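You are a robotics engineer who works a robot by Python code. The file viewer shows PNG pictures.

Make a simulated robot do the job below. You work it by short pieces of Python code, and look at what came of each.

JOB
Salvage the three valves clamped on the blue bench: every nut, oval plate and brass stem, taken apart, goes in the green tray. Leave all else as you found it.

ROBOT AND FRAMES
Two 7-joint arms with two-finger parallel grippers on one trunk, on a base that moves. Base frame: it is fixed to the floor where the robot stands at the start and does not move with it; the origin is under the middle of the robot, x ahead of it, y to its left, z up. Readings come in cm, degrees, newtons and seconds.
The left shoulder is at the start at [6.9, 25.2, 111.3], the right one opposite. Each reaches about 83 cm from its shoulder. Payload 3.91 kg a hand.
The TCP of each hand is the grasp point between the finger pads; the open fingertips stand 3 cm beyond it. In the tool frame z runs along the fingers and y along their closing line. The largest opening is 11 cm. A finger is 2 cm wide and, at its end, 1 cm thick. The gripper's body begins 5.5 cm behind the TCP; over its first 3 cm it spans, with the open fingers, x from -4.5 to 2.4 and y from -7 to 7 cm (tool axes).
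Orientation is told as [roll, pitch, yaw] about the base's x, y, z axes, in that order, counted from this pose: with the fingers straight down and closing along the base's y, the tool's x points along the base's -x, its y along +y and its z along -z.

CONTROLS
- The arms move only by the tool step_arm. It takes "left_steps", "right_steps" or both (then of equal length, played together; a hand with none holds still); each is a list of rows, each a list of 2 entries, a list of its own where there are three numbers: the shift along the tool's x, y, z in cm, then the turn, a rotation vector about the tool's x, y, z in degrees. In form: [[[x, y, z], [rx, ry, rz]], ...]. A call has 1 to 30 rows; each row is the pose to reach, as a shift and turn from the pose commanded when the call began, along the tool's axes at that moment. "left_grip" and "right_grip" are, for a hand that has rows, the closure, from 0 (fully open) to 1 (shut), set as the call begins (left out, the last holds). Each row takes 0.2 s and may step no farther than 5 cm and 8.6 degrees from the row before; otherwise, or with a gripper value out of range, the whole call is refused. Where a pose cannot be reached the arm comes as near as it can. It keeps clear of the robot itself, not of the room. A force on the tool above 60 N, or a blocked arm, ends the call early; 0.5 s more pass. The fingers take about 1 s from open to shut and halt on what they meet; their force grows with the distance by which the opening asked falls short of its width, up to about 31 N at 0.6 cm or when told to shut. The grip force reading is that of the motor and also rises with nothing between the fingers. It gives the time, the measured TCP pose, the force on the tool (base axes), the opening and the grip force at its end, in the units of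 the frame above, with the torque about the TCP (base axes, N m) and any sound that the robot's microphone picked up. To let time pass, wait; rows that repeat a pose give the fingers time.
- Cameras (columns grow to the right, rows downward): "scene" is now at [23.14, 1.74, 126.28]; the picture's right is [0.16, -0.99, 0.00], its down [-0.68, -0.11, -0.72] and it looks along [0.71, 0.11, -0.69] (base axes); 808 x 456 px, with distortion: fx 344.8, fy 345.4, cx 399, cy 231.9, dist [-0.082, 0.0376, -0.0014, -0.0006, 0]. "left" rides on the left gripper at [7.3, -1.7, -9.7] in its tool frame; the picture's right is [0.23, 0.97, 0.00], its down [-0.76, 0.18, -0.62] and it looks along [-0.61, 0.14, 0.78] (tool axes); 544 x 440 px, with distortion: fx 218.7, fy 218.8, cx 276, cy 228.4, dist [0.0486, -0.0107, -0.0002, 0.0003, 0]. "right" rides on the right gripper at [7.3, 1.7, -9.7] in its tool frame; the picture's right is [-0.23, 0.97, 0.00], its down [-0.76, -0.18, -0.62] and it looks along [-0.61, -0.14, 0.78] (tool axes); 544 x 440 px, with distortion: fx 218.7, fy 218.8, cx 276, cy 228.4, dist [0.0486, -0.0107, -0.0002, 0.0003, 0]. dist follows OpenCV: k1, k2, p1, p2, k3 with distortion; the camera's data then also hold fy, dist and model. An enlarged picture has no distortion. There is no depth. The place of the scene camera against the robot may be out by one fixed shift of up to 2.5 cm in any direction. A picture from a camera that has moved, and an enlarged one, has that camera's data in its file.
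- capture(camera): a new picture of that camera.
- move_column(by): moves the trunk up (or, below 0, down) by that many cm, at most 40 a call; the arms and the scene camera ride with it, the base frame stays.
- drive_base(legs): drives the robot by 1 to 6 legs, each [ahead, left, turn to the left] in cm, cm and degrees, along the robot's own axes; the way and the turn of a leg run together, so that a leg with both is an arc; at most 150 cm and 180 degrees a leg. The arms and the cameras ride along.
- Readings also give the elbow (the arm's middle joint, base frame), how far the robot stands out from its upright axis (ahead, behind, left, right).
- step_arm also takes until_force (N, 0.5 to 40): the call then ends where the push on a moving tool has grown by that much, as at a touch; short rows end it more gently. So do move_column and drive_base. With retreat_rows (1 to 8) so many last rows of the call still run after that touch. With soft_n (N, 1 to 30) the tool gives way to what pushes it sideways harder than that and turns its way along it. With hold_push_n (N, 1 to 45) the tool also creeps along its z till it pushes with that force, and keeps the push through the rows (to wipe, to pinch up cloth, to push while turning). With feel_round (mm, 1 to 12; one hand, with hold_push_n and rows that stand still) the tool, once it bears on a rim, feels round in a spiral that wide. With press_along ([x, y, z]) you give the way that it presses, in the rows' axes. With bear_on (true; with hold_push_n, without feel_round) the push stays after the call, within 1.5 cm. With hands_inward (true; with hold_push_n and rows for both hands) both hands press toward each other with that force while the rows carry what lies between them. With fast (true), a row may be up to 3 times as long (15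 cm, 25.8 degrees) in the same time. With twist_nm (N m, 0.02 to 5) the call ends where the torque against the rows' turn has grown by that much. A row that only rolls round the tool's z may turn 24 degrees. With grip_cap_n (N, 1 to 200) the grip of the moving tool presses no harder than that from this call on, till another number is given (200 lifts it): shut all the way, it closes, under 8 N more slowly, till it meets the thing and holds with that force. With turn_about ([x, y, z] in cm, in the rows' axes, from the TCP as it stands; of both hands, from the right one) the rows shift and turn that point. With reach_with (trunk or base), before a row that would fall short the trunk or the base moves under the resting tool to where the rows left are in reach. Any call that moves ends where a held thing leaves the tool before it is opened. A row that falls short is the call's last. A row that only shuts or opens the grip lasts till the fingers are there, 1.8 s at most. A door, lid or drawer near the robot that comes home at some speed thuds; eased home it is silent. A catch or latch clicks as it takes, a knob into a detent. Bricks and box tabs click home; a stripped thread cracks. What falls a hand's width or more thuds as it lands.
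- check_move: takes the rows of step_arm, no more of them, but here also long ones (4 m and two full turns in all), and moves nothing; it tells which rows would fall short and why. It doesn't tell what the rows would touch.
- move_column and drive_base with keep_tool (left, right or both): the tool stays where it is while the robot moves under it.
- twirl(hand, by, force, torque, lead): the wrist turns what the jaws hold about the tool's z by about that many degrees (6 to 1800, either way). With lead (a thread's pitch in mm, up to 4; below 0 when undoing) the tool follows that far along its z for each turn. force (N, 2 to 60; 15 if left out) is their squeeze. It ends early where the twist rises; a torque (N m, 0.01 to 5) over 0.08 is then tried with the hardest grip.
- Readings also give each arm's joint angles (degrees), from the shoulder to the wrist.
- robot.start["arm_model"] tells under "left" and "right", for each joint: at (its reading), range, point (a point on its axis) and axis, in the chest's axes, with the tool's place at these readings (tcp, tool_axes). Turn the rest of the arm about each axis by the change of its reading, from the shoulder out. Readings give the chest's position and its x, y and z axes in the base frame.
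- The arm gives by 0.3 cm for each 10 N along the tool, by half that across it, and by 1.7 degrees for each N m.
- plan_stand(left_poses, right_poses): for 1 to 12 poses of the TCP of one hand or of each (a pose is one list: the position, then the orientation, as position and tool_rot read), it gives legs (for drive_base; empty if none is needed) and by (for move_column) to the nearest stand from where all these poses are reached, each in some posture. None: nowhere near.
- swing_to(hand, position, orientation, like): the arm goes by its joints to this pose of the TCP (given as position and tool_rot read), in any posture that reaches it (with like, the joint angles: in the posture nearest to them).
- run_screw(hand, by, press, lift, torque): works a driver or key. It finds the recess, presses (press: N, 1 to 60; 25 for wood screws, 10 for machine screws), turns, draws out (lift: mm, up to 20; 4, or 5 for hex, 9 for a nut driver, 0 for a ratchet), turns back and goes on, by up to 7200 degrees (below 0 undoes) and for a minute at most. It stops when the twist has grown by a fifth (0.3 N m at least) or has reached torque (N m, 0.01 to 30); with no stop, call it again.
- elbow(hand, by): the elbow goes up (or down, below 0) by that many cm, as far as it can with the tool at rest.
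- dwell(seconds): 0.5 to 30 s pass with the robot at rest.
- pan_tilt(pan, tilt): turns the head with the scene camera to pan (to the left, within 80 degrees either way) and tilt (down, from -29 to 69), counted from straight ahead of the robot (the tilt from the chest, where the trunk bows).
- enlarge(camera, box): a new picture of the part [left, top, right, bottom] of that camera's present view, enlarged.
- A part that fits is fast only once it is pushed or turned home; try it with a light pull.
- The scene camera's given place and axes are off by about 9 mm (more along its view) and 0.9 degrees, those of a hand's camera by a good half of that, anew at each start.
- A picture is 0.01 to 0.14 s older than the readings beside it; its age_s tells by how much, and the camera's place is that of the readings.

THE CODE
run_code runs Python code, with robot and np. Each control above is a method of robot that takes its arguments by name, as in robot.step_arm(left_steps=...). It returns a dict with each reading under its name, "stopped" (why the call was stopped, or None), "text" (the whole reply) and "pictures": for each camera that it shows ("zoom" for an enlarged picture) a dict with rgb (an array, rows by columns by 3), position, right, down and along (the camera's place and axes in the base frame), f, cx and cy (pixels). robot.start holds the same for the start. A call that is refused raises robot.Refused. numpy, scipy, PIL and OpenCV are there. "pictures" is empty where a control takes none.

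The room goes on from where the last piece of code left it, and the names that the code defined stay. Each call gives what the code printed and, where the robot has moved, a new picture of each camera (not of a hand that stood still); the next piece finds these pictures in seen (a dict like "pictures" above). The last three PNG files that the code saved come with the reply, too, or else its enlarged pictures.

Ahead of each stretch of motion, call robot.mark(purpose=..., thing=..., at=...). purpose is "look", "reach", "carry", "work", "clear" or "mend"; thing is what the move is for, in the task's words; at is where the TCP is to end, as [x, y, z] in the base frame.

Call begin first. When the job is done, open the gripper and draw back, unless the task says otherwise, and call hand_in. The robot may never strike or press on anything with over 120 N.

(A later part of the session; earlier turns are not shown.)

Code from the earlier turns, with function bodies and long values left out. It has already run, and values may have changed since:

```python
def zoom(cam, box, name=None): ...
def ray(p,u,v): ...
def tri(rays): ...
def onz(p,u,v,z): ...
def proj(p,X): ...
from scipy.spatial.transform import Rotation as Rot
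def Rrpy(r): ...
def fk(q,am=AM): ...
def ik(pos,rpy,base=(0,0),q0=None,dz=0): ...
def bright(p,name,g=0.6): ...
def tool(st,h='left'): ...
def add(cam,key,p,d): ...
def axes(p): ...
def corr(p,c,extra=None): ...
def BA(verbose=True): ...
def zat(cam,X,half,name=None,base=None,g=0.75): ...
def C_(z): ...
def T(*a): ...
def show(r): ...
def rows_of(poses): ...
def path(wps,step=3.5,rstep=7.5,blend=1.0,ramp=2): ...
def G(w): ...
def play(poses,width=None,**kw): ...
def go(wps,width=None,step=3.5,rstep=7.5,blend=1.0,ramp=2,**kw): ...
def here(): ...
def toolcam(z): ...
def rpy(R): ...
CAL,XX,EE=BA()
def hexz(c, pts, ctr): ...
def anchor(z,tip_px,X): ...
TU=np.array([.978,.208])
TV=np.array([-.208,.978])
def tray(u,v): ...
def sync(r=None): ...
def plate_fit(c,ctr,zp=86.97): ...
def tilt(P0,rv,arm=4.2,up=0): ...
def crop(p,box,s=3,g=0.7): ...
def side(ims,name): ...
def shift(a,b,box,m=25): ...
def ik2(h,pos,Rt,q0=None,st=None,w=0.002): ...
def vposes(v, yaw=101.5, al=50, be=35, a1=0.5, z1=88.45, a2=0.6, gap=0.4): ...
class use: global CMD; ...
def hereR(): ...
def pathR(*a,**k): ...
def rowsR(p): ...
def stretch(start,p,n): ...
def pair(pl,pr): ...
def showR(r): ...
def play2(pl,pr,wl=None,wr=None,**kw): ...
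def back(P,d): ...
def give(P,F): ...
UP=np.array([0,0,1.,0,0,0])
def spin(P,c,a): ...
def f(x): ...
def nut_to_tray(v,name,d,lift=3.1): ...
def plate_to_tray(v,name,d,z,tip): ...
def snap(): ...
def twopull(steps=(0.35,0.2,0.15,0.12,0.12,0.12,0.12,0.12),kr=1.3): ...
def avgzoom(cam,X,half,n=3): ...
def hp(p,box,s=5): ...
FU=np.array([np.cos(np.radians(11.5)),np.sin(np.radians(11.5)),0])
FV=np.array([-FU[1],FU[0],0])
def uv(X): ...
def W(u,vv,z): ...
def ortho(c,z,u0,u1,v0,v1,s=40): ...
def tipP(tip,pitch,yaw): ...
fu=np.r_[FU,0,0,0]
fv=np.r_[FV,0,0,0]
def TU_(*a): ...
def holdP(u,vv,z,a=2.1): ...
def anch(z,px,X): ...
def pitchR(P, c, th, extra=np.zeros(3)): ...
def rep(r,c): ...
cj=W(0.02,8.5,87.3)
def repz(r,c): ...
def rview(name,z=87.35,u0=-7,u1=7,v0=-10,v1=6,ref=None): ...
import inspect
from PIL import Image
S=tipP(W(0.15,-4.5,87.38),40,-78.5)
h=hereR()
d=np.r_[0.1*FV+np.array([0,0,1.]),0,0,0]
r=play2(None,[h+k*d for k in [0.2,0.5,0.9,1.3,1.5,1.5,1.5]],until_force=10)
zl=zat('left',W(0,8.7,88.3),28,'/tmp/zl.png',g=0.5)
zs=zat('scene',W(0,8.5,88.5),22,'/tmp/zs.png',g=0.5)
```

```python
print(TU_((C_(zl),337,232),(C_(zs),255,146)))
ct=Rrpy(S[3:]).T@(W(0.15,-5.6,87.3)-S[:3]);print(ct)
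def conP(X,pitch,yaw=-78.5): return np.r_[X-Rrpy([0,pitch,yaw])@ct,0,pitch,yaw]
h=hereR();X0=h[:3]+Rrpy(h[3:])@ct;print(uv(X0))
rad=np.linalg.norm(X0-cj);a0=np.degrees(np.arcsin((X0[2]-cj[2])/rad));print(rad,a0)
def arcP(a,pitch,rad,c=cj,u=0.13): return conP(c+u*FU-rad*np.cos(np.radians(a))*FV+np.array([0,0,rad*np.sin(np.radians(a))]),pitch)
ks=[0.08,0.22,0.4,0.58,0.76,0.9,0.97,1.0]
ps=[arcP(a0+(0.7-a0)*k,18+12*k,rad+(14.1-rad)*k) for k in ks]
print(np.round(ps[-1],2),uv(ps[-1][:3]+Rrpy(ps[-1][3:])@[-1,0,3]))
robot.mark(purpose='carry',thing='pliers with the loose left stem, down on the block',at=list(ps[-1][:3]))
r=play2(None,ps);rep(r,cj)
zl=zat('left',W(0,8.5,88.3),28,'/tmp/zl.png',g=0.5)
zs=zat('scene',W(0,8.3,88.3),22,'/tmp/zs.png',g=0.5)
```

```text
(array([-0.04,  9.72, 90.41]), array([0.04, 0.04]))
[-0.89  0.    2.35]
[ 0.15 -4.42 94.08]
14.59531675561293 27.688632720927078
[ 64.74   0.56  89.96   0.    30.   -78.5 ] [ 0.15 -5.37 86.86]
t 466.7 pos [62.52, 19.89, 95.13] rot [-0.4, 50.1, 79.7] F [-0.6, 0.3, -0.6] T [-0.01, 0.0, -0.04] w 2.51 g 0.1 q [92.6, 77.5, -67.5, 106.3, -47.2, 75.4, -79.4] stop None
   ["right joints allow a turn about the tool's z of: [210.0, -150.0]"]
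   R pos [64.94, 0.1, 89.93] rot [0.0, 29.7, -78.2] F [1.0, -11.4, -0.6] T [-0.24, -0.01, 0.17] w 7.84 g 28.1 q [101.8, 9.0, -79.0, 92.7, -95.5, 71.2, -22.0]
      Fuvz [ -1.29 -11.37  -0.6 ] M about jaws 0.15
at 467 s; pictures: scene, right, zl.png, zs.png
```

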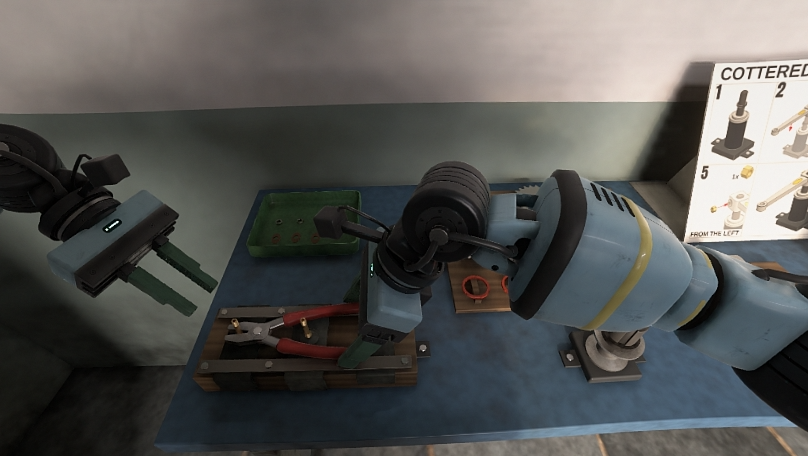

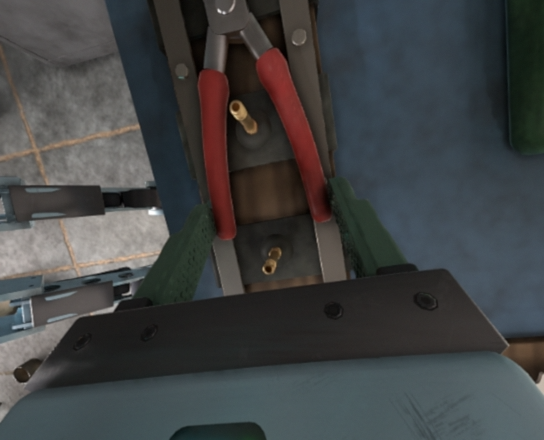

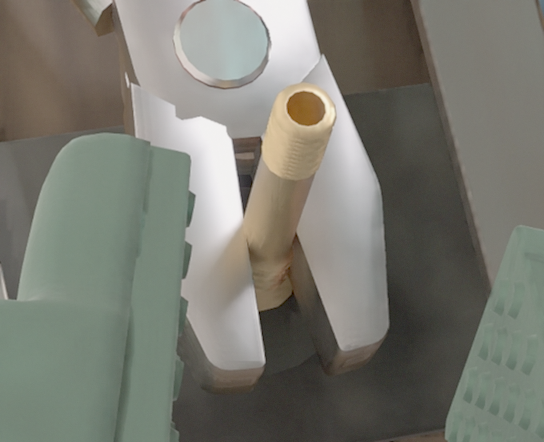

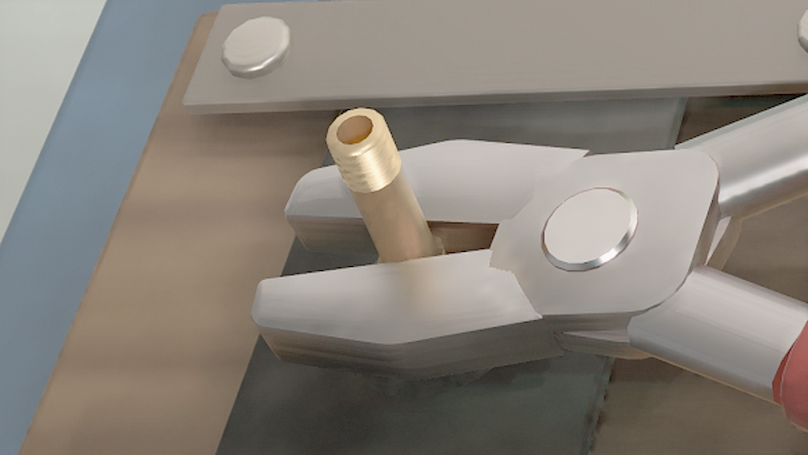

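```python
X,e=T((C_(zl),305,106),(C_(zs),355,128));print(uv(X),e)
PL=vposes(X+0.04*FV,80,al=50,a1=0.8,z1=X[2]-0.45)[0]
robot.mark(purpose='reach',thing='left brass stem',at=list(PL[:3]))
h=hereR();hr=h+np.r_[-0.3*FV-np.array([0,0,0.1]),0,0,0]
pl,pr=pair(path([back(PL,1.8),PL],step=1.5,ramp=1),[hr])
r=play2(pl,pr)
r=play2([PL,PL],None,wl=0)
r=play2(None,[hr,hr],wr=9.6)
zl=zat('left',W(0,8.5,88.3),45,'/tmp/zl.png',g=0.6)
zs=zat('scene',W(0,8.3,88.3),25,'/tmp/zs.png',g=0.6)
```

```text
[-0.02  8.22 90.52] [0. 0.]
t 468.9 pos [61.98, 16.55, 91.22] rot [-0.5, 50.0, 79.7] F [0.2, 0.7, -0.8] T [0.0, 0.0, 0.02] w 2.51 g 0.2 q [88.5, 75.0, -69.5, 109.6, -51.0, 68.2, -78.7] stop None
   ["left joints allow a turn about the tool's z of: [90.0, -250.0]", "right joints allow a turn about the tool's z of: [210.0, -150.0]"]
   R pos [64.83, 0.1, 89.85] rot [0.3, 29.6, -78.4] F [1.1, -7.1, -0.2] T [-0.16, -0.01, 0.04] w 7.75 g 26.6 q [101.7, 9.3, -79.0, 93.1, -95.8, 71.0, -21.6]
t 469.6 pos [62.02, 16.6, 91.21] rot [-0.3, 50.1, 79.8] F [0.1, 0.2, -0.3] T [0.0, 0.01, -0.01] w 0.45 g 30.9 q [88.5, 75.0, -69.4, 109.6, -51.0, 68.2, -78.7] stop None
   ["left joints allow a turn about the tool's z of: [90.0, -250.0]"]
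   R pos [64.85, 0.07, 89.85] rot [0.3, 29.7, -78.4] F [0.5, -6.8, -0.8] T [-0.15, -0.03, -0.01] w 7.71 g 26.0 q [101.7, 9.3, -79.0, 93.1, -95.7, 71.0, -21.7]
t 471.2 pos [62.01, 16.59, 91.21] rot [-0.4, 50.2, 79.7] F [-0.6, -1.1, -0.3] T [-0.02, 0.0, 0.02] w 0.45 g 30.5 q [88.5, 75.0, -69.4, 109.6, -50.9, 68.2, -78.8] stop None
   ["right joints allow a turn about the tool's z of: [210.0, -150.0]"]
   R pos [64.85, 0.09, 89.8] rot [0.3, 29.7, -78.4] F [0.5, -0.1, -0.6] T [0.01, -0.02, 0.0] w 9.59 g 0.0 q [101.6, 9.4, -79.1, 93.1, -95.8, 70.9, -21.8]
at 471 s; pictures: scene, right, left, zl.png, zs.png
```

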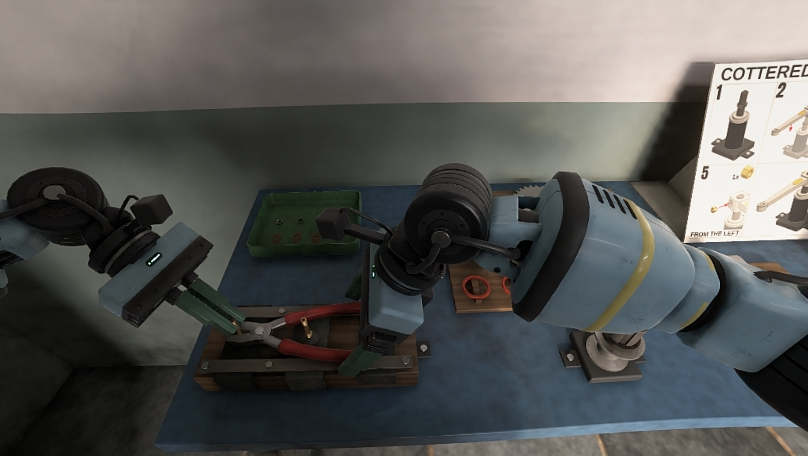

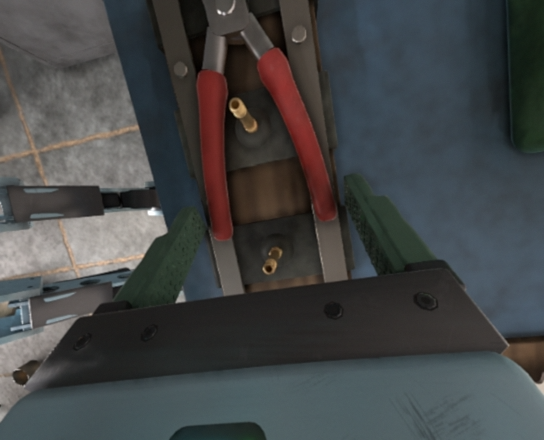

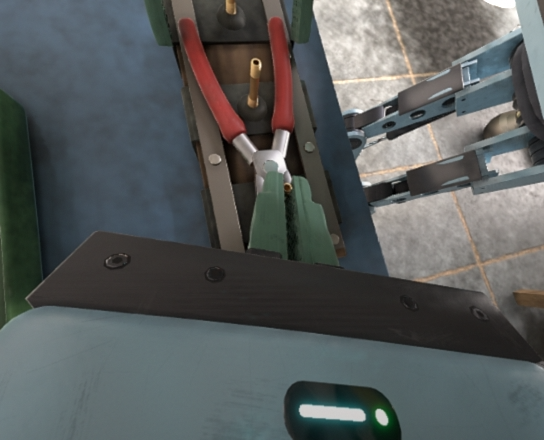

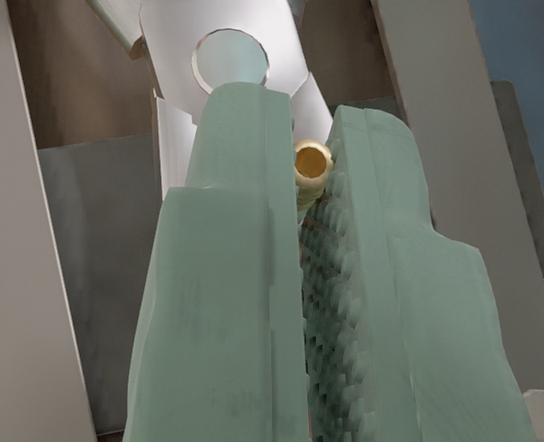

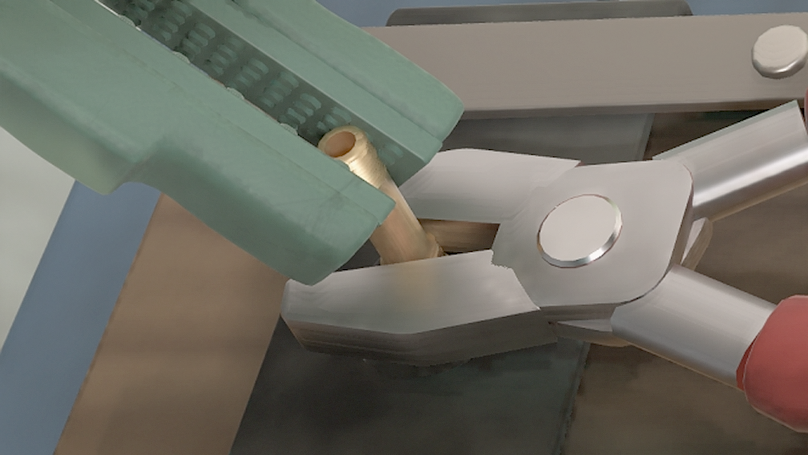

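```python
robot.mark(purpose='work',thing='draw the left brass stem out of the rubber',at=list((PL+2.2*UP)[:3]))
d=np.r_[np.array([0,0,1.]),0,0,0]
r=play2([PL+k*d for k in [0.15,0.4,0.7,1.0,1.2,1.2,1.2]],None,until_force=11)
zl=zat('left',W(0,8.5,88.8),45,'/tmp/zl.png',g=0.6)
zs=zat('scene',W(0,8.3,88.6),25,'/tmp/zs.png',g=0.6)
```

```text
t 473.5 pos [61.94, 16.71, 92.36] rot [-0.3, 49.9, 79.8] F [-0.1, 1.0, -0.7] T [0.07, -0.02, 0.0] w 0.45 g 31.0 q [89.4, 75.2, -68.6, 110.1, -50.7, 69.2, -77.2] stop None
   ["left joints allow a turn about the tool's z of: [100.0, -250.0]"]
   R pos [64.87, 0.1, 89.64] rot [0.3, 29.7, -78.4] F [-0.3, -0.3, 0.8] T [0.02, 0.0, 0.0] w 9.59 g 0.0 q [101.6, 9.4, -79.1, 93.1, -95.8, 70.9, -21.8]
at 474 s; pictures: scene, left, zl.png, zs.png
```

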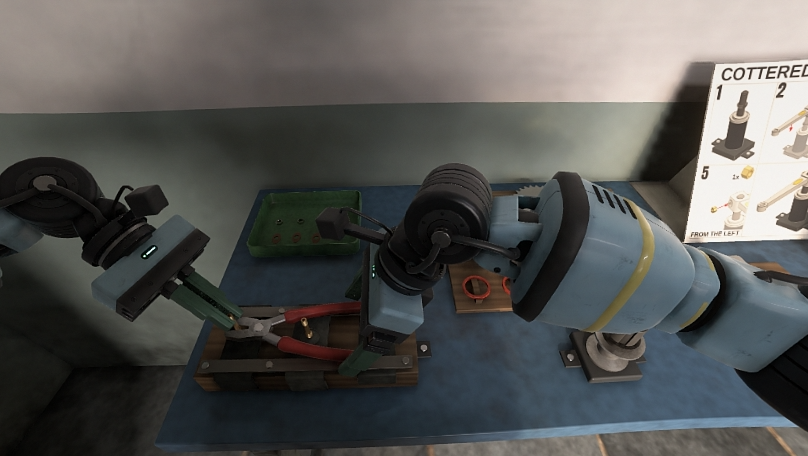

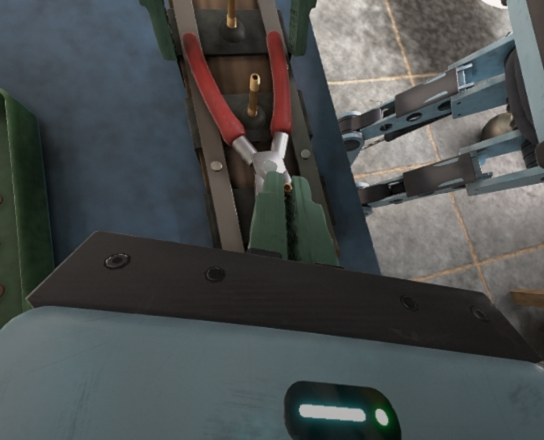

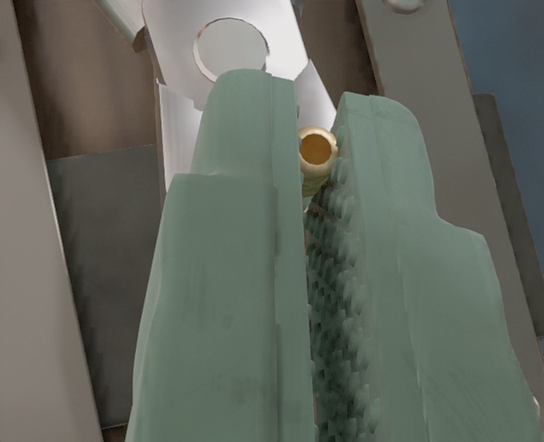

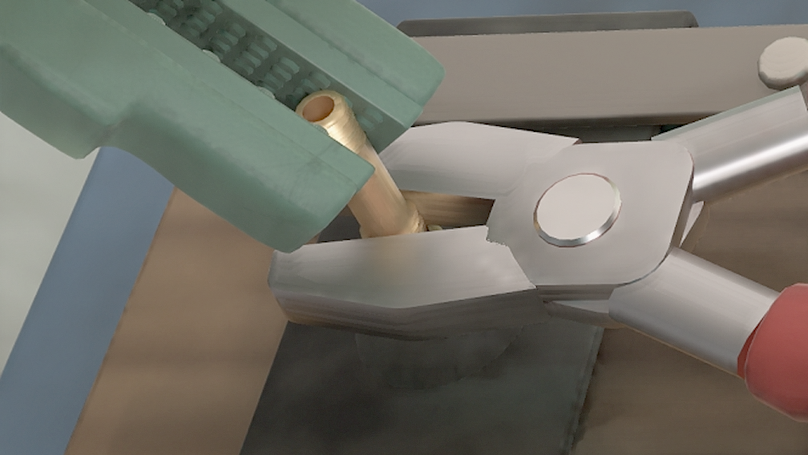

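```python
h=here()
robot.mark(purpose='carry',thing='left brass stem out of the jaws',at=list((h+2.8*fv)[:3]))
r=play2([h+k*fv-min(k,1)*0.25*UP for k in [0.2,0.6,1.1,1.6,2.1,2.5,2.8]],None,until_force=6)
zl=zat('left',W(0,9.5,88.8),55,'/tmp/zl.png',g=0.6)
zs=zat('scene',W(0,9.5,88.6),28,'/tmp/zs.png',g=0.6)
rview('/tmp/rv.png',v0=-10,v1=8)
```

```text
t 475.4 pos [61.33, 19.33, 92.13] rot [-0.4, 50.0, 79.6] F [0.7, -0.8, -1.0] T [0.0, 0.02, -0.02] w 0.45 g 30.9 q [88.1, 78.2, -67.9, 108.4, -48.6, 71.4, -81.7] stop None
   ["left joints allow a turn about the tool's z of: [90.0, -260.0]"]
   R pos [64.88, 0.08, 89.64] rot [0.3, 29.7, -78.4] F [0.0, -0.7, -0.4] T [-0.02, -0.01, 0.03] w 9.59 g 0.0 q [101.6, 9.4, -79.1, 93.1, -95.8, 70.9, -21.8]
at 475 s; pictures: scene, left, zl.png, zs.png, rv.png
```

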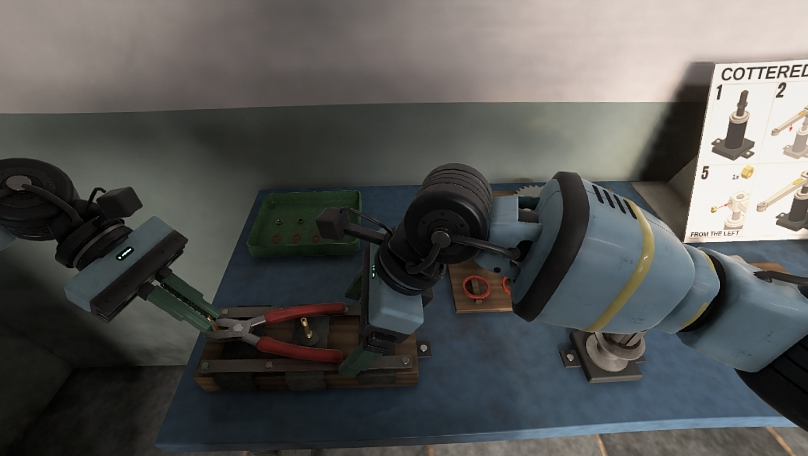

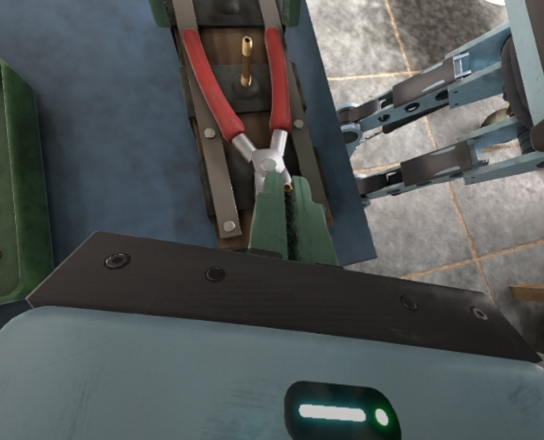

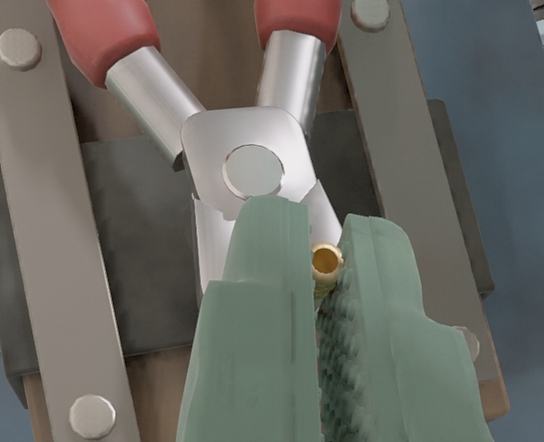

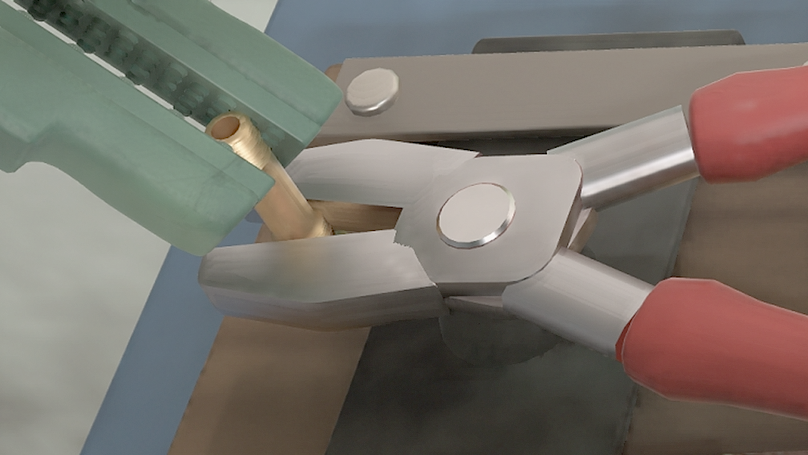

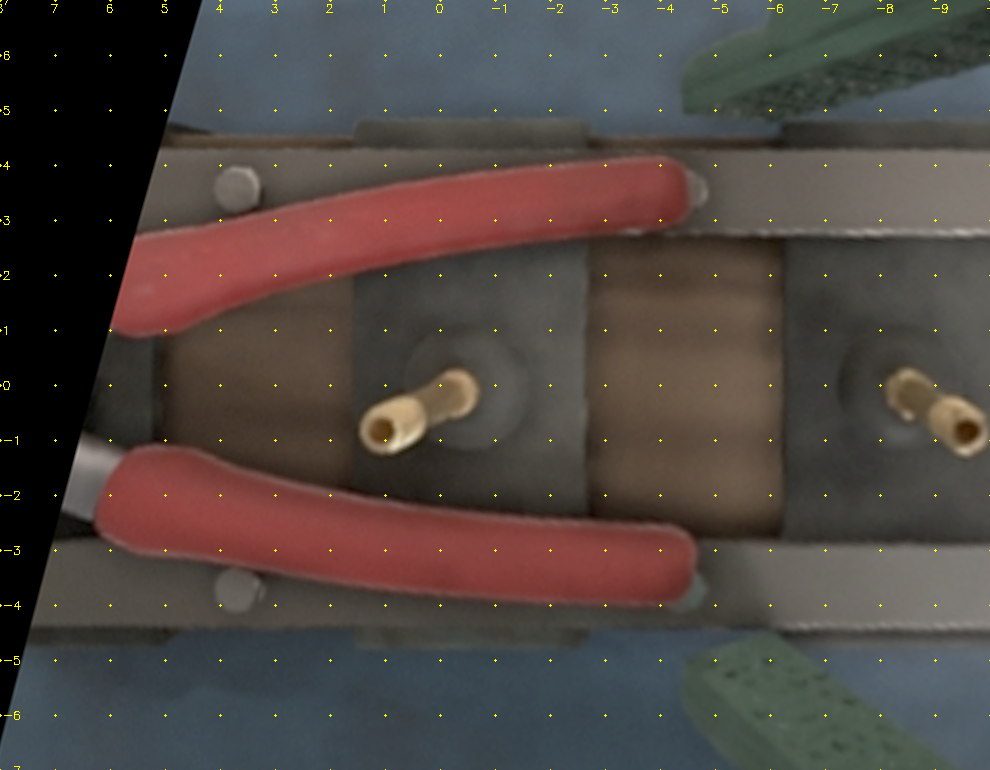

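```python
print(TU_((C_(zl),254,171),(C_(zs),476,213)))
print(TU_((C_(zl),327,260),(C_(zs),226,126)))
full=robot.capture(camera='left')['pictures']['left'];c=corr(full,CAL['left'])
Image.fromarray(ortho(c,87.7,-6,6,-6,12,55)).save('/tmp/lv.png')
z2=zat('scene',W(0,5,87.7),45)
Image.fromarray(ortho(C_(z2),87.7,-6,6,-6,14,50)).save('/tmp/sv.png')
B=tipP(W(1.95,4.8,87.4),25,-65.5)
print(robot.check_move(right_steps=rowsR([hereR()+4.5*UP,B+4.5*UP,B,B+4.5*UP,B+4.5*UP-10*fv,B-10*fv]))['text'])
```

```text
(array([ 0.1 ,  8.47, 88.67]), array([0.02, 0.02]))
(array([ 0.02, 11.28, 91.44]), array([0.04, 0.04]))
every row is in reach
at 475 s; pictures: scene, lv.png, sv.png
```

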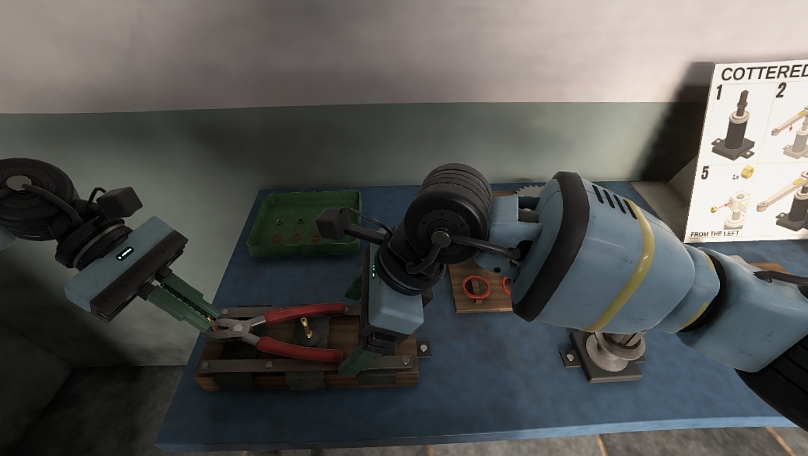

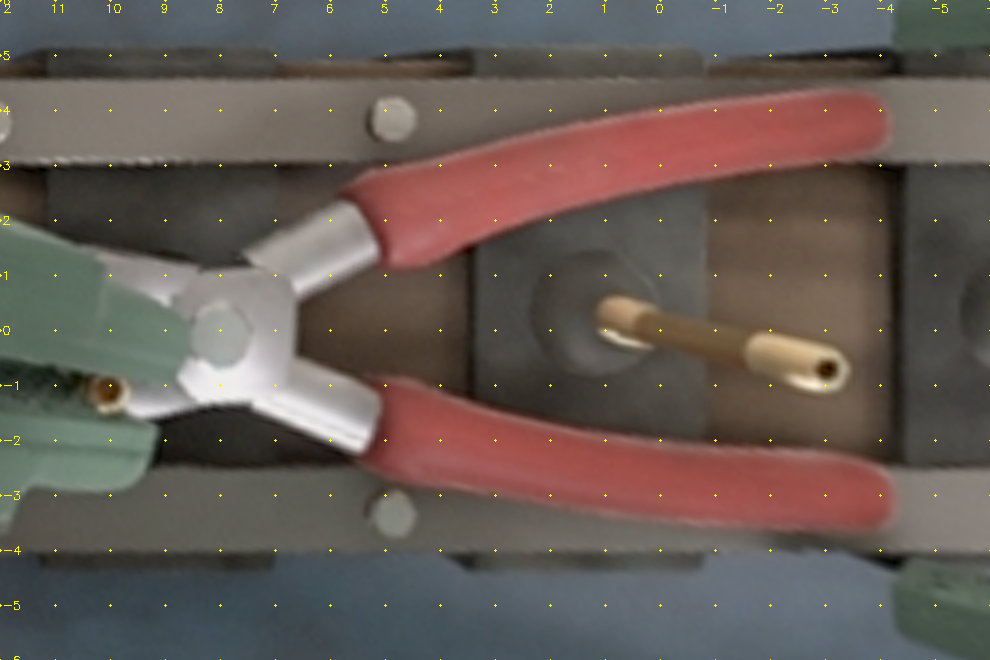

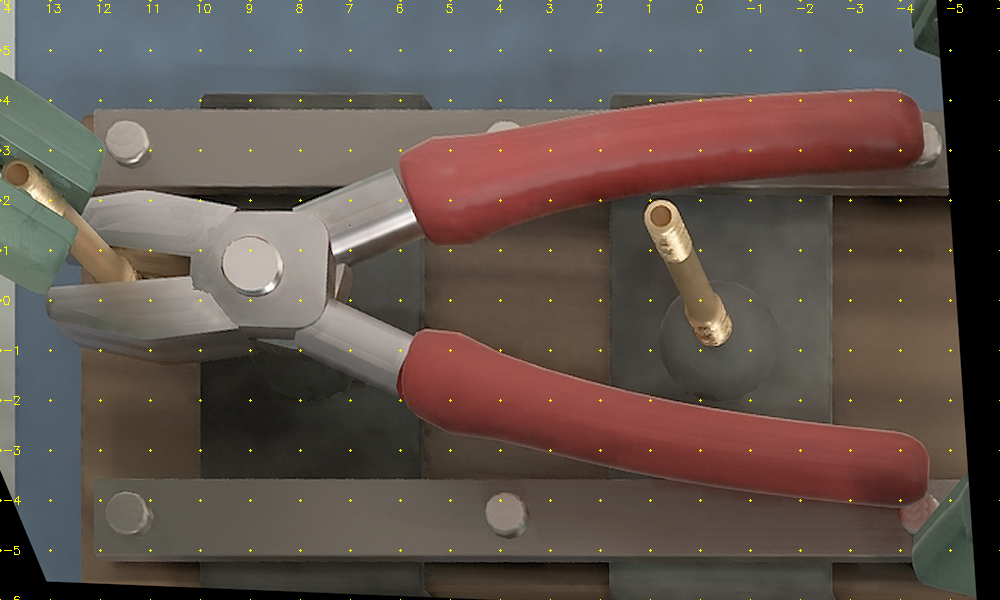

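```python
B=tipP(W(2.05,4.75,87.6),24,-65)
h=hereR()
wps=[h+2.5*UP,tipP(W(1.0,-2.8,91.4),27,-73),tipP(W(2.0,2.5,91.5),24,-65),B+2.9*UP-0.3*fv,B+1.9*UP]
print(robot.check_move(right_steps=rowsR(wps+[B,pitchR(B,W(2,4.75,87.9),4)+4.5*UP]))['text'])
robot.mark(purpose='reach',thing='pliers (far handle at the balance point)',at=list(B[:3]))
r=play2(None,pathR(wps,step=2.0,blend=1.0),wr=2.9)
zr=zat('right',W(1.5,5.5,87.9),70,'/tmp/zr.png',g=0.7)
zl=zat('left',W(1.5,5.0,88.8),45,'/tmp/zl.png',g=0.7)
print(proj(C_(zl),W(2.05,4.75,89.5)))
```

```text
every row is in reach
t 477.7 pos [61.31, 19.38, 92.1] rot [-0.4, 49.9, 79.7] F [0.0, -0.1, -1.8] T [0.05, -0.03, 0.03] w 0.45 g 30.5 q [88.1, 78.2, -67.9, 108.4, -48.6, 71.5, -81.7] stop None
   ["right joints allow a turn about the tool's z of: [210.0, -130.0]"]
   R pos [65.1, 10.49, 92.26] rot [-0.3, 24.4, -65.1] F [-0.1, 0.0, 0.0] T [0.02, 0.0, 0.01] w 2.97 g 0.1 q [108.1, -13.7, -79.3, 64.3, -89.5, 78.4, -39.5]
[230.12 174.16]
at 478 s; pictures: scene, right, zr.png, zl.png
```

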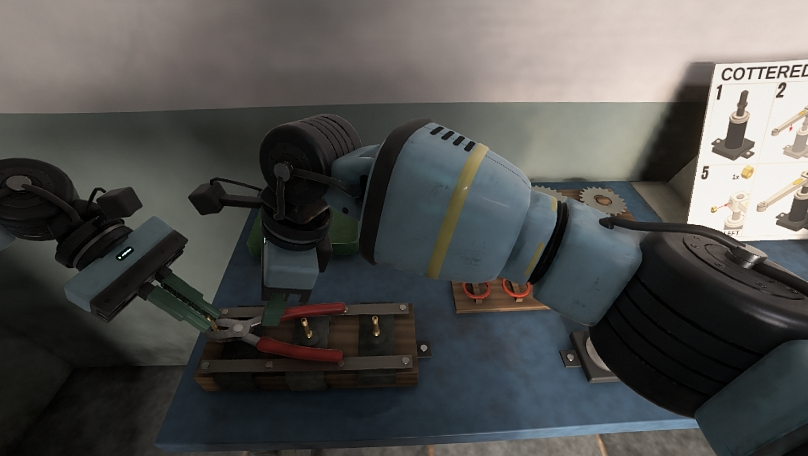

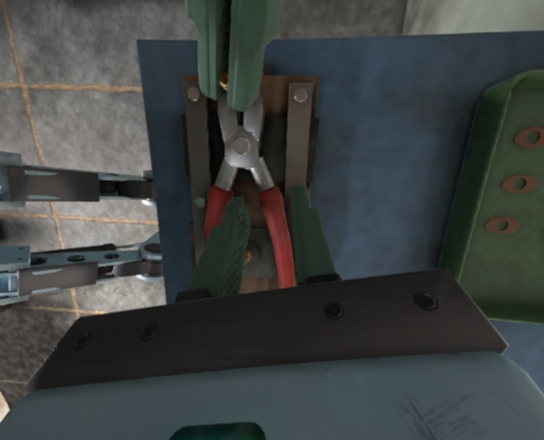

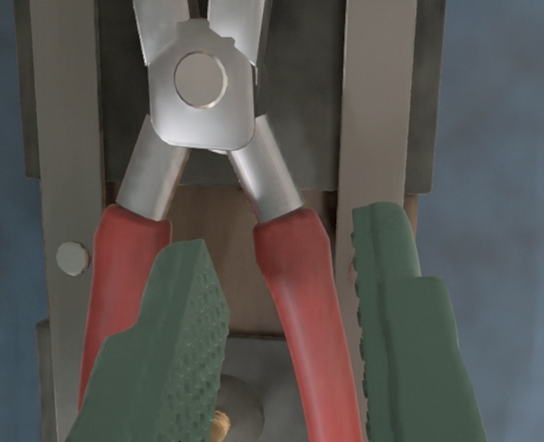

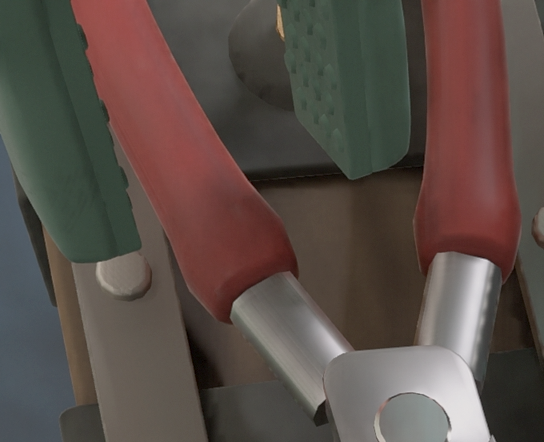

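```python
a,e=TU_((C_(zl),352,180),(C_(zr),203,240));b,e2=TU_((C_(zl),141,250),(C_(zr),353,208));print(a,b,e,e2,(a+b)/2,uv(hereR()[:3]+Rrpy(hereR()[3:])@[1,0,3]))
print('bulge apex far',TU_((C_(zl),297,255),(C_(zr),254,245)),'near',TU_((C_(zl),414,228),(C_(zr),171,232)))
if abs((a+b)[0]/2-uv(hereR()[:3]+Rrpy(hereR()[3:])@[1,0,3])[0])<0.3:
    r=play2(None,pathR([B],step=1.0,ramp=1),until_force=4)
    if not r['stopped']: r=play2(None,[B,B],wr=0)
zr=zat('right',W(1.0,7.5,87.9),80,'/tmp/zr.png',g=0.7)
zs=zat('scene',W(0,8.5,88.6),32,'/tmp/zs.png',g=0.6)
```

```text
[ 0.38  5.18 89.72] [ 3.45  5.95 89.74] [0. 0.] [0.04 0.04] [ 1.92  5.56 89.73] [ 1.84  5.64 89.91]
bulge apex far (array([ 1.05,  4.85, 87.6 ]), array([0.01, 0.01])) near (array([-0.69,  5.17, 88.45]), array([0.02, 0.02]))
t 478.9 pos [61.31, 19.38, 92.1] rot [-0.3, 50.0, 79.7] F [-0.3, -0.6, -0.8] T [0.03, 0.04, 0.02] w 0.45 g 31.2 q [88.1, 78.2, -67.9, 108.4, -48.6, 71.5, -81.7] stop None
   ["right joints allow a turn about the tool's z of: [210.0, -130.0]"]
   R pos [64.95, 10.32, 90.31] rot [-0.2, 24.4, -65.1] F [-1.0, 0.5, -0.3] T [0.03, -0.02, 0.0] w 2.97 g 0.1 q [106.3, -13.1, -80.6, 64.9, -90.5, 76.9, -39.7]
t 479.6 pos [61.31, 19.38, 92.11] rot [-0.3, 50.0, 79.7] F [0.4, -0.1, -1.5] T [-0.01, 0.02, -0.04] w 0.45 g 31.0 q [88.1, 78.2, -67.9, 108.4, -48.6, 71.5, -81.7] stop None
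   ["right joints allow a turn about the tool's z of: [210.0, -130.0]"]
   R pos [64.86, 10.46, 90.28] rot [-0.2, 24.4, -65.1] F [-0.1, -0.2, 0.7] T [0.0, 0.0, 0.02] w 1.71 g 30.9 q [106.3, -13.3, -80.6, 64.6, -90.6, 76.8, -39.8]
at 480 s; pictures: scene, right, zr.png, zs.png
```

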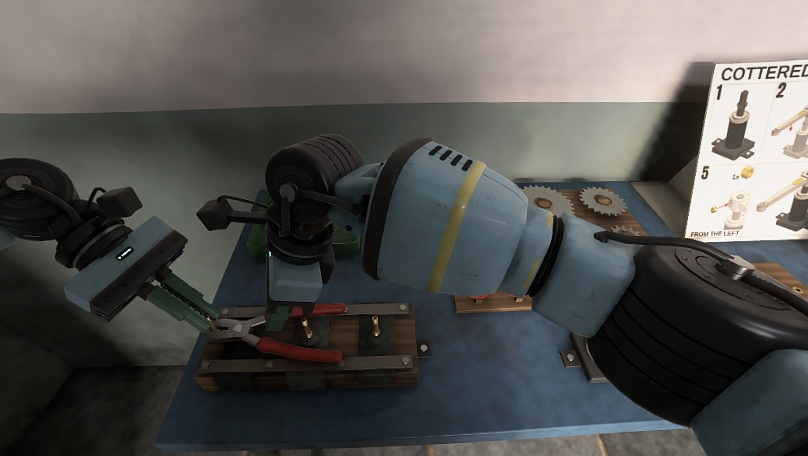

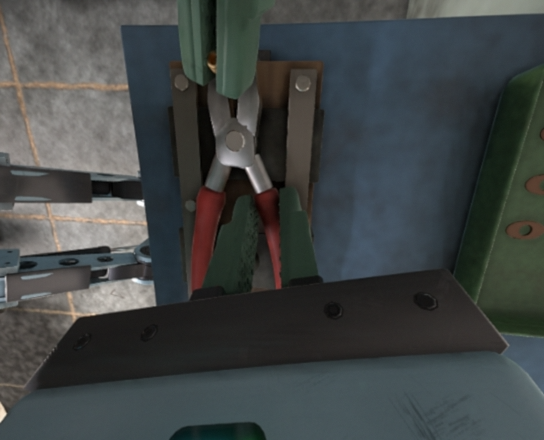

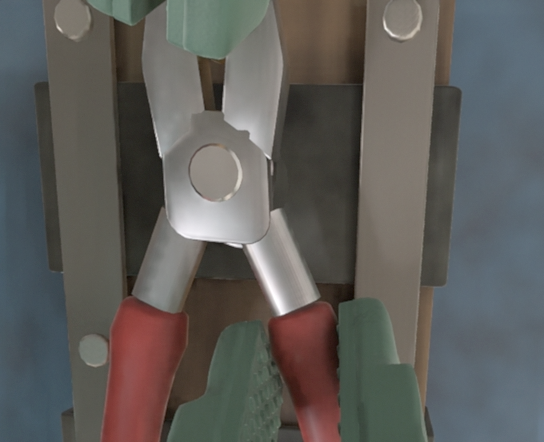

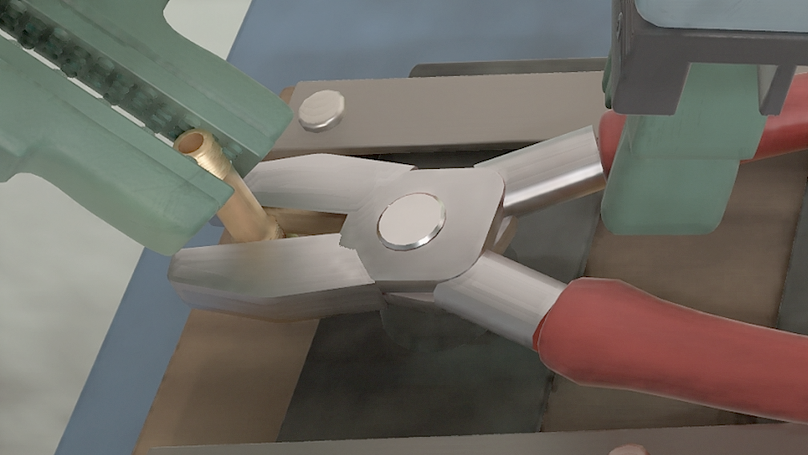

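```python
h=here()
robot.mark(purpose='carry',thing='left brass stem to the green tray',at=list(np.r_[tray(-1.5,-6)[:2],87]))
r=go([h+0.4*fv-0.15*UP,h+2.8*fv-0.2*UP,h+3.2*fv+2.5*UP+0.5*fu],step=0.9,blend=0.5,ramp=1)
zr=zat('right',W(0.5,10.5,88.5),80,'/tmp/zr.png',g=0.7)
zs=zat('scene',W(0,11.5,89.6),40,'/tmp/zs.png',g=0.6)
```

```text
t 481.7 pos [61.26, 22.51, 94.7] rot [-0.4, 50.0, 79.6] F [-0.6, -0.5, -1.0] T [0.0, 0.0, 0.0] w 0.45 g 31.1 q [88.8, 81.3, -65.2, 105.8, -45.8, 77.2, -83.7] stop None
   ["left joints allow a turn about the tool's z of: [90.0, -260.0]"]
at 482 s; pictures: scene, left, zr.png, zs.png
```

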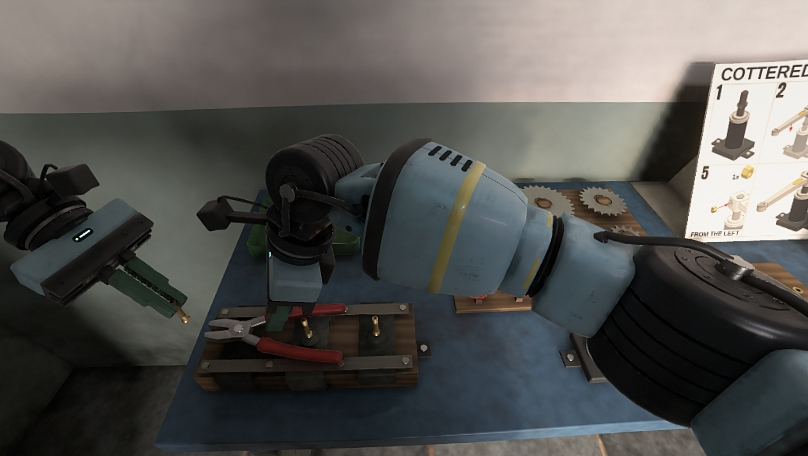

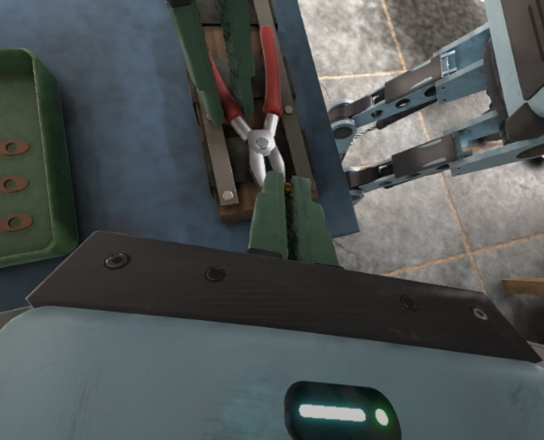

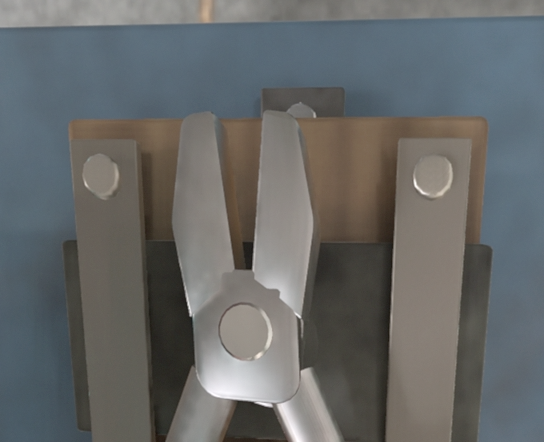

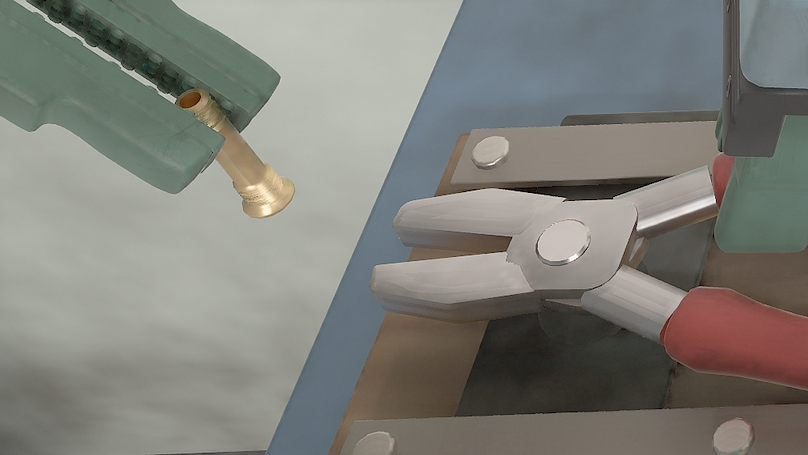

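```python
piv,e=TU_((C_(zr),246,331),(C_(zs),563,241));n1,e1=TU_((C_(zr),215,115),(C_(zs),375,265));n2,e2=TU_((C_(zr),264,115),(C_(zs),393,222))
print(piv,n1,n2,e,e1,e2)
full=robot.capture(camera='right')['pictures']['right'];c=corr(full,CAL['right'])
Image.fromarray(ortho(c,88.7,-5,5,2,14,70)).save('/tmp/rv.png')
h=here()
for yaw,pit in [(100,0),(100,-10),(100,-20),(80,0),(80,-15),(60,-20),(40,-30)]:
    for u in (-4,1):
        D=tipP(np.r_[tray(u,-6.8)[:2],83.3],pit,yaw)
        print(yaw,pit,u,robot.check_move(left_steps=rows_of([D+8*UP,D]))['text'][:150])
```

```text
[-0.    8.37 88.72] [-0.52 12.23 88.83] [ 0.46 12.15 88.98] [0.06 0.06] [0.12 0.12] [0.12 0.12]
100 0 -4 every row is in reach
100 0 1 every row is in reach
100 -10 -4 every row is in reach
100 -10 1 left hand would fall short: row 2 (row 2: the arm would meet the other arm; short by 2.0 cm and 0.0 degrees; the last pose is in reach with the trunk 
100 -20 -4 left hand would fall short: row 2 (row 2: the arm would meet the other arm; short by 4.0 cm and 0.0 degrees; the last pose is in reach with the trunk 
100 -20 1 left hand would fall short: row 1, 2 (row 1: the arm is stretched; short by 0.7 cm and 2.0 degrees; the last pose is in reach with the trunk moved by 
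80 0 -4 every row is in reach
80 0 1 every row is in reach
80 -15 -4 every row is in reach
80 -15 1 every row is in reach
60 -20 -4 left hand would fall short: row 2 (row 2: the arm would meet the other arm; short by 5.0 cm and 0.0 degrees; the last pose is in reach with the trunk 
60 -20 1 every row is in reach
40 -30 -4 left hand would fall short: row 1, 2 (row 1: the arm would meet the other arm; short by 13.5 cm and 44.0 degrees; the last pose is in reach with the t
40 -30 1 left hand would fall short: row 2 (row 2: the arm would meet the other arm; short by 6.0 cm and 0.0 degrees; the last pose is in reach with the trunk
at 482 s; pictures: scene, rv.png
```

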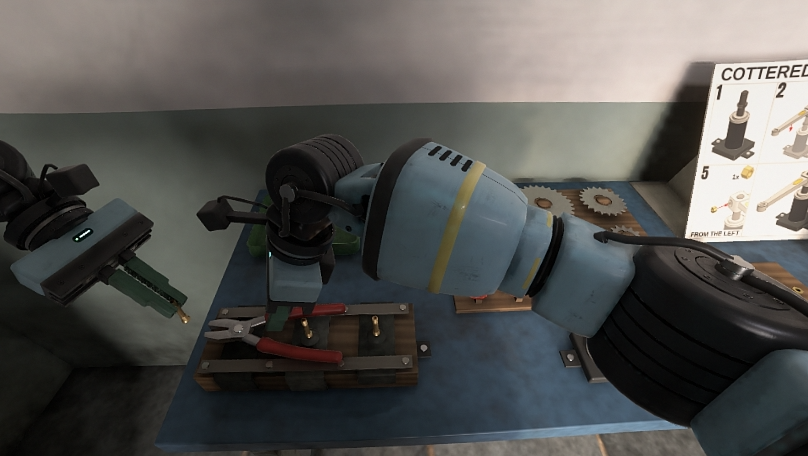

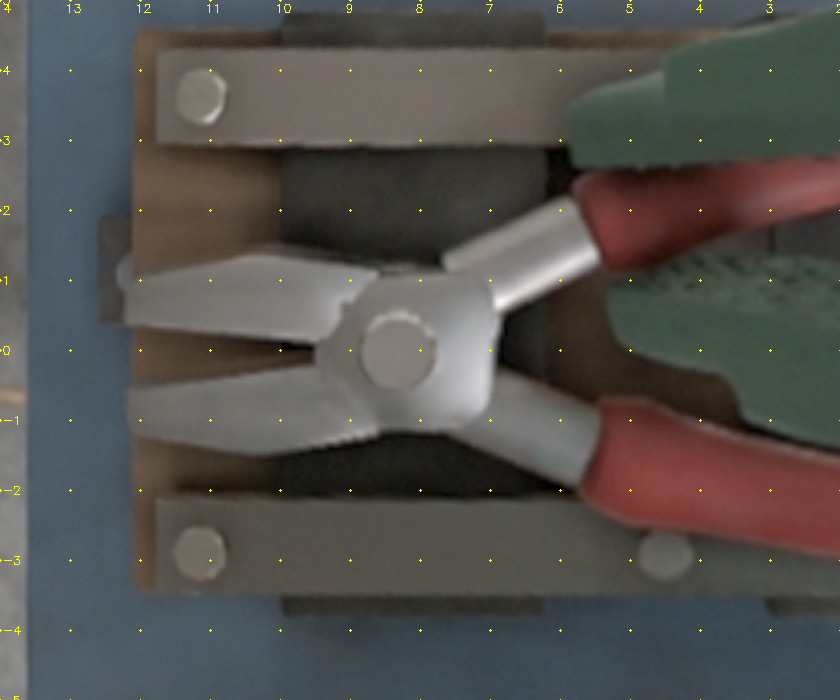

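```python
R00=Rrpy([0,0,0])
def rotP(P,c,rv):
    Q=Rot.from_rotvec(np.radians(rv)).as_matrix()
    e=Rot.from_matrix(Q@Rrpy(P[3:])@R00.T).as_euler('xyz',degrees=True)
    e[2]+=360*round((P[5]-e[2])/360)
    return np.r_[c+Q@(P[:3]-c),e]
assert np.allclose(rotP(B,cj,[0,0,0]),B,atol=1e-6)
HR=dict(P=B.copy(),piv=W(0.0,8.37,88.2),t=-3.5)
def plR(u,vv,z,t,yaw=0):
    P=rotP(HR['P'],HR['piv'],-(t-HR['t'])*FU);P=rotP(P,HR['piv'],[0,0,yaw])
    return P+np.r_[W(u,vv,z)-HR['piv'],0,0,0]
wr=[plR(0,8.2,92.4,1),plR(0,1.5,92.6,6),plR(0,-5.2,92.6,14),plR(0,-5.2,90.2,15)]
D=tipP(np.r_[tray(-3.9,-6.6)[:2],83.4],-12,92)
wl=[tipP([70,19,93.5],28,85),D+8.5*UP+np.r_[-2,1.5,0,0,4,0],D+4*UP]
pl,pr=pair(path(wl,step=3,blend=3),pathR(wr,step=1.8,blend=1.0))
print(len(pl),robot.check_move(left_steps=rows_of(pl),right_steps=rowsR(pr))['text'])
print(np.round(wr,1),TU,TV)
```

```text
13 every row is in reach
[[ 65.   10.4  94.9  -1.1  19.6 -65.4]
 [ 66.3   4.1  95.5  -2.3  14.7 -65.8]
 [ 67.5  -2.1  96.1  -4.1   6.9 -66.1]
 [ 67.5  -2.   93.8  -4.3   6.  -66.1]] [0.98 0.21] [-0.21  0.98]
at 482 s; pictures: scene
```

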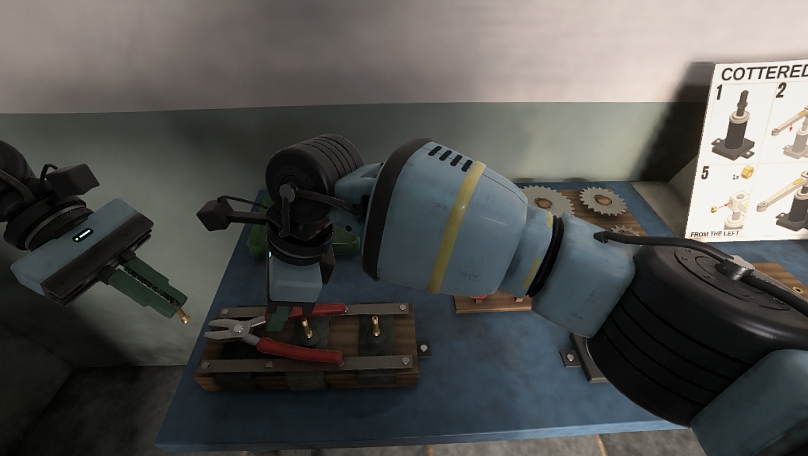

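```python
robot.mark(purpose='carry',thing='left brass stem to the green tray (pliers to the middle valve)',at=list(D[:3]))
pl,pr=pair(path(wl,step=3,blend=3),pathR([plR(0,8.0,90.5,-2),plR(0,6.0,92.5,3)],step=1.5))
print(robot.check_move(left_steps=rows_of(pl),right_steps=rowsR(pr))['text'])
r=play2(pl,pr)
zr=zat('right',W(0.5,6,92.5),100,'/tmp/zr.png',g=0.7)
zs=zat('scene',W(0,4,92.5),60,'/tmp/zs.png',g=0.6)
zl=zat('left',np.r_[tray(-3.9,-5.5)[:2],83.4],100,'/tmp/zl.png',g=0.7)
```

```text
every row is in reach
t 485.4 pos [84.76, 7.8, 90.5] rot [-0.2, -11.9, 92.3] F [0.5, -0.1, 0.4] T [0.0, -0.02, 0.0] w 0.45 g 30.5 q [122.3, 17.3, -103.8, 58.6, -89.1, 89.1, -46.9] stop None
   ["left joints allow a turn about the tool's z of: [120.0, -220.0]", "right joints allow a turn about the tool's z of: [0.0, -130.0]"]
   R pos [65.33, 8.43, 95.14] rot [-1.7, 17.7, -65.7] F [-0.4, -0.7, -2.2] T [0.05, 0.0, 0.02] w 1.71 g 30.8 q [113.1, -13.5, -79.4, 64.9, -87.9, 85.3, -37.1]
at 485 s; pictures: scene, right, left, zr.png, zs.png, zl.png
```

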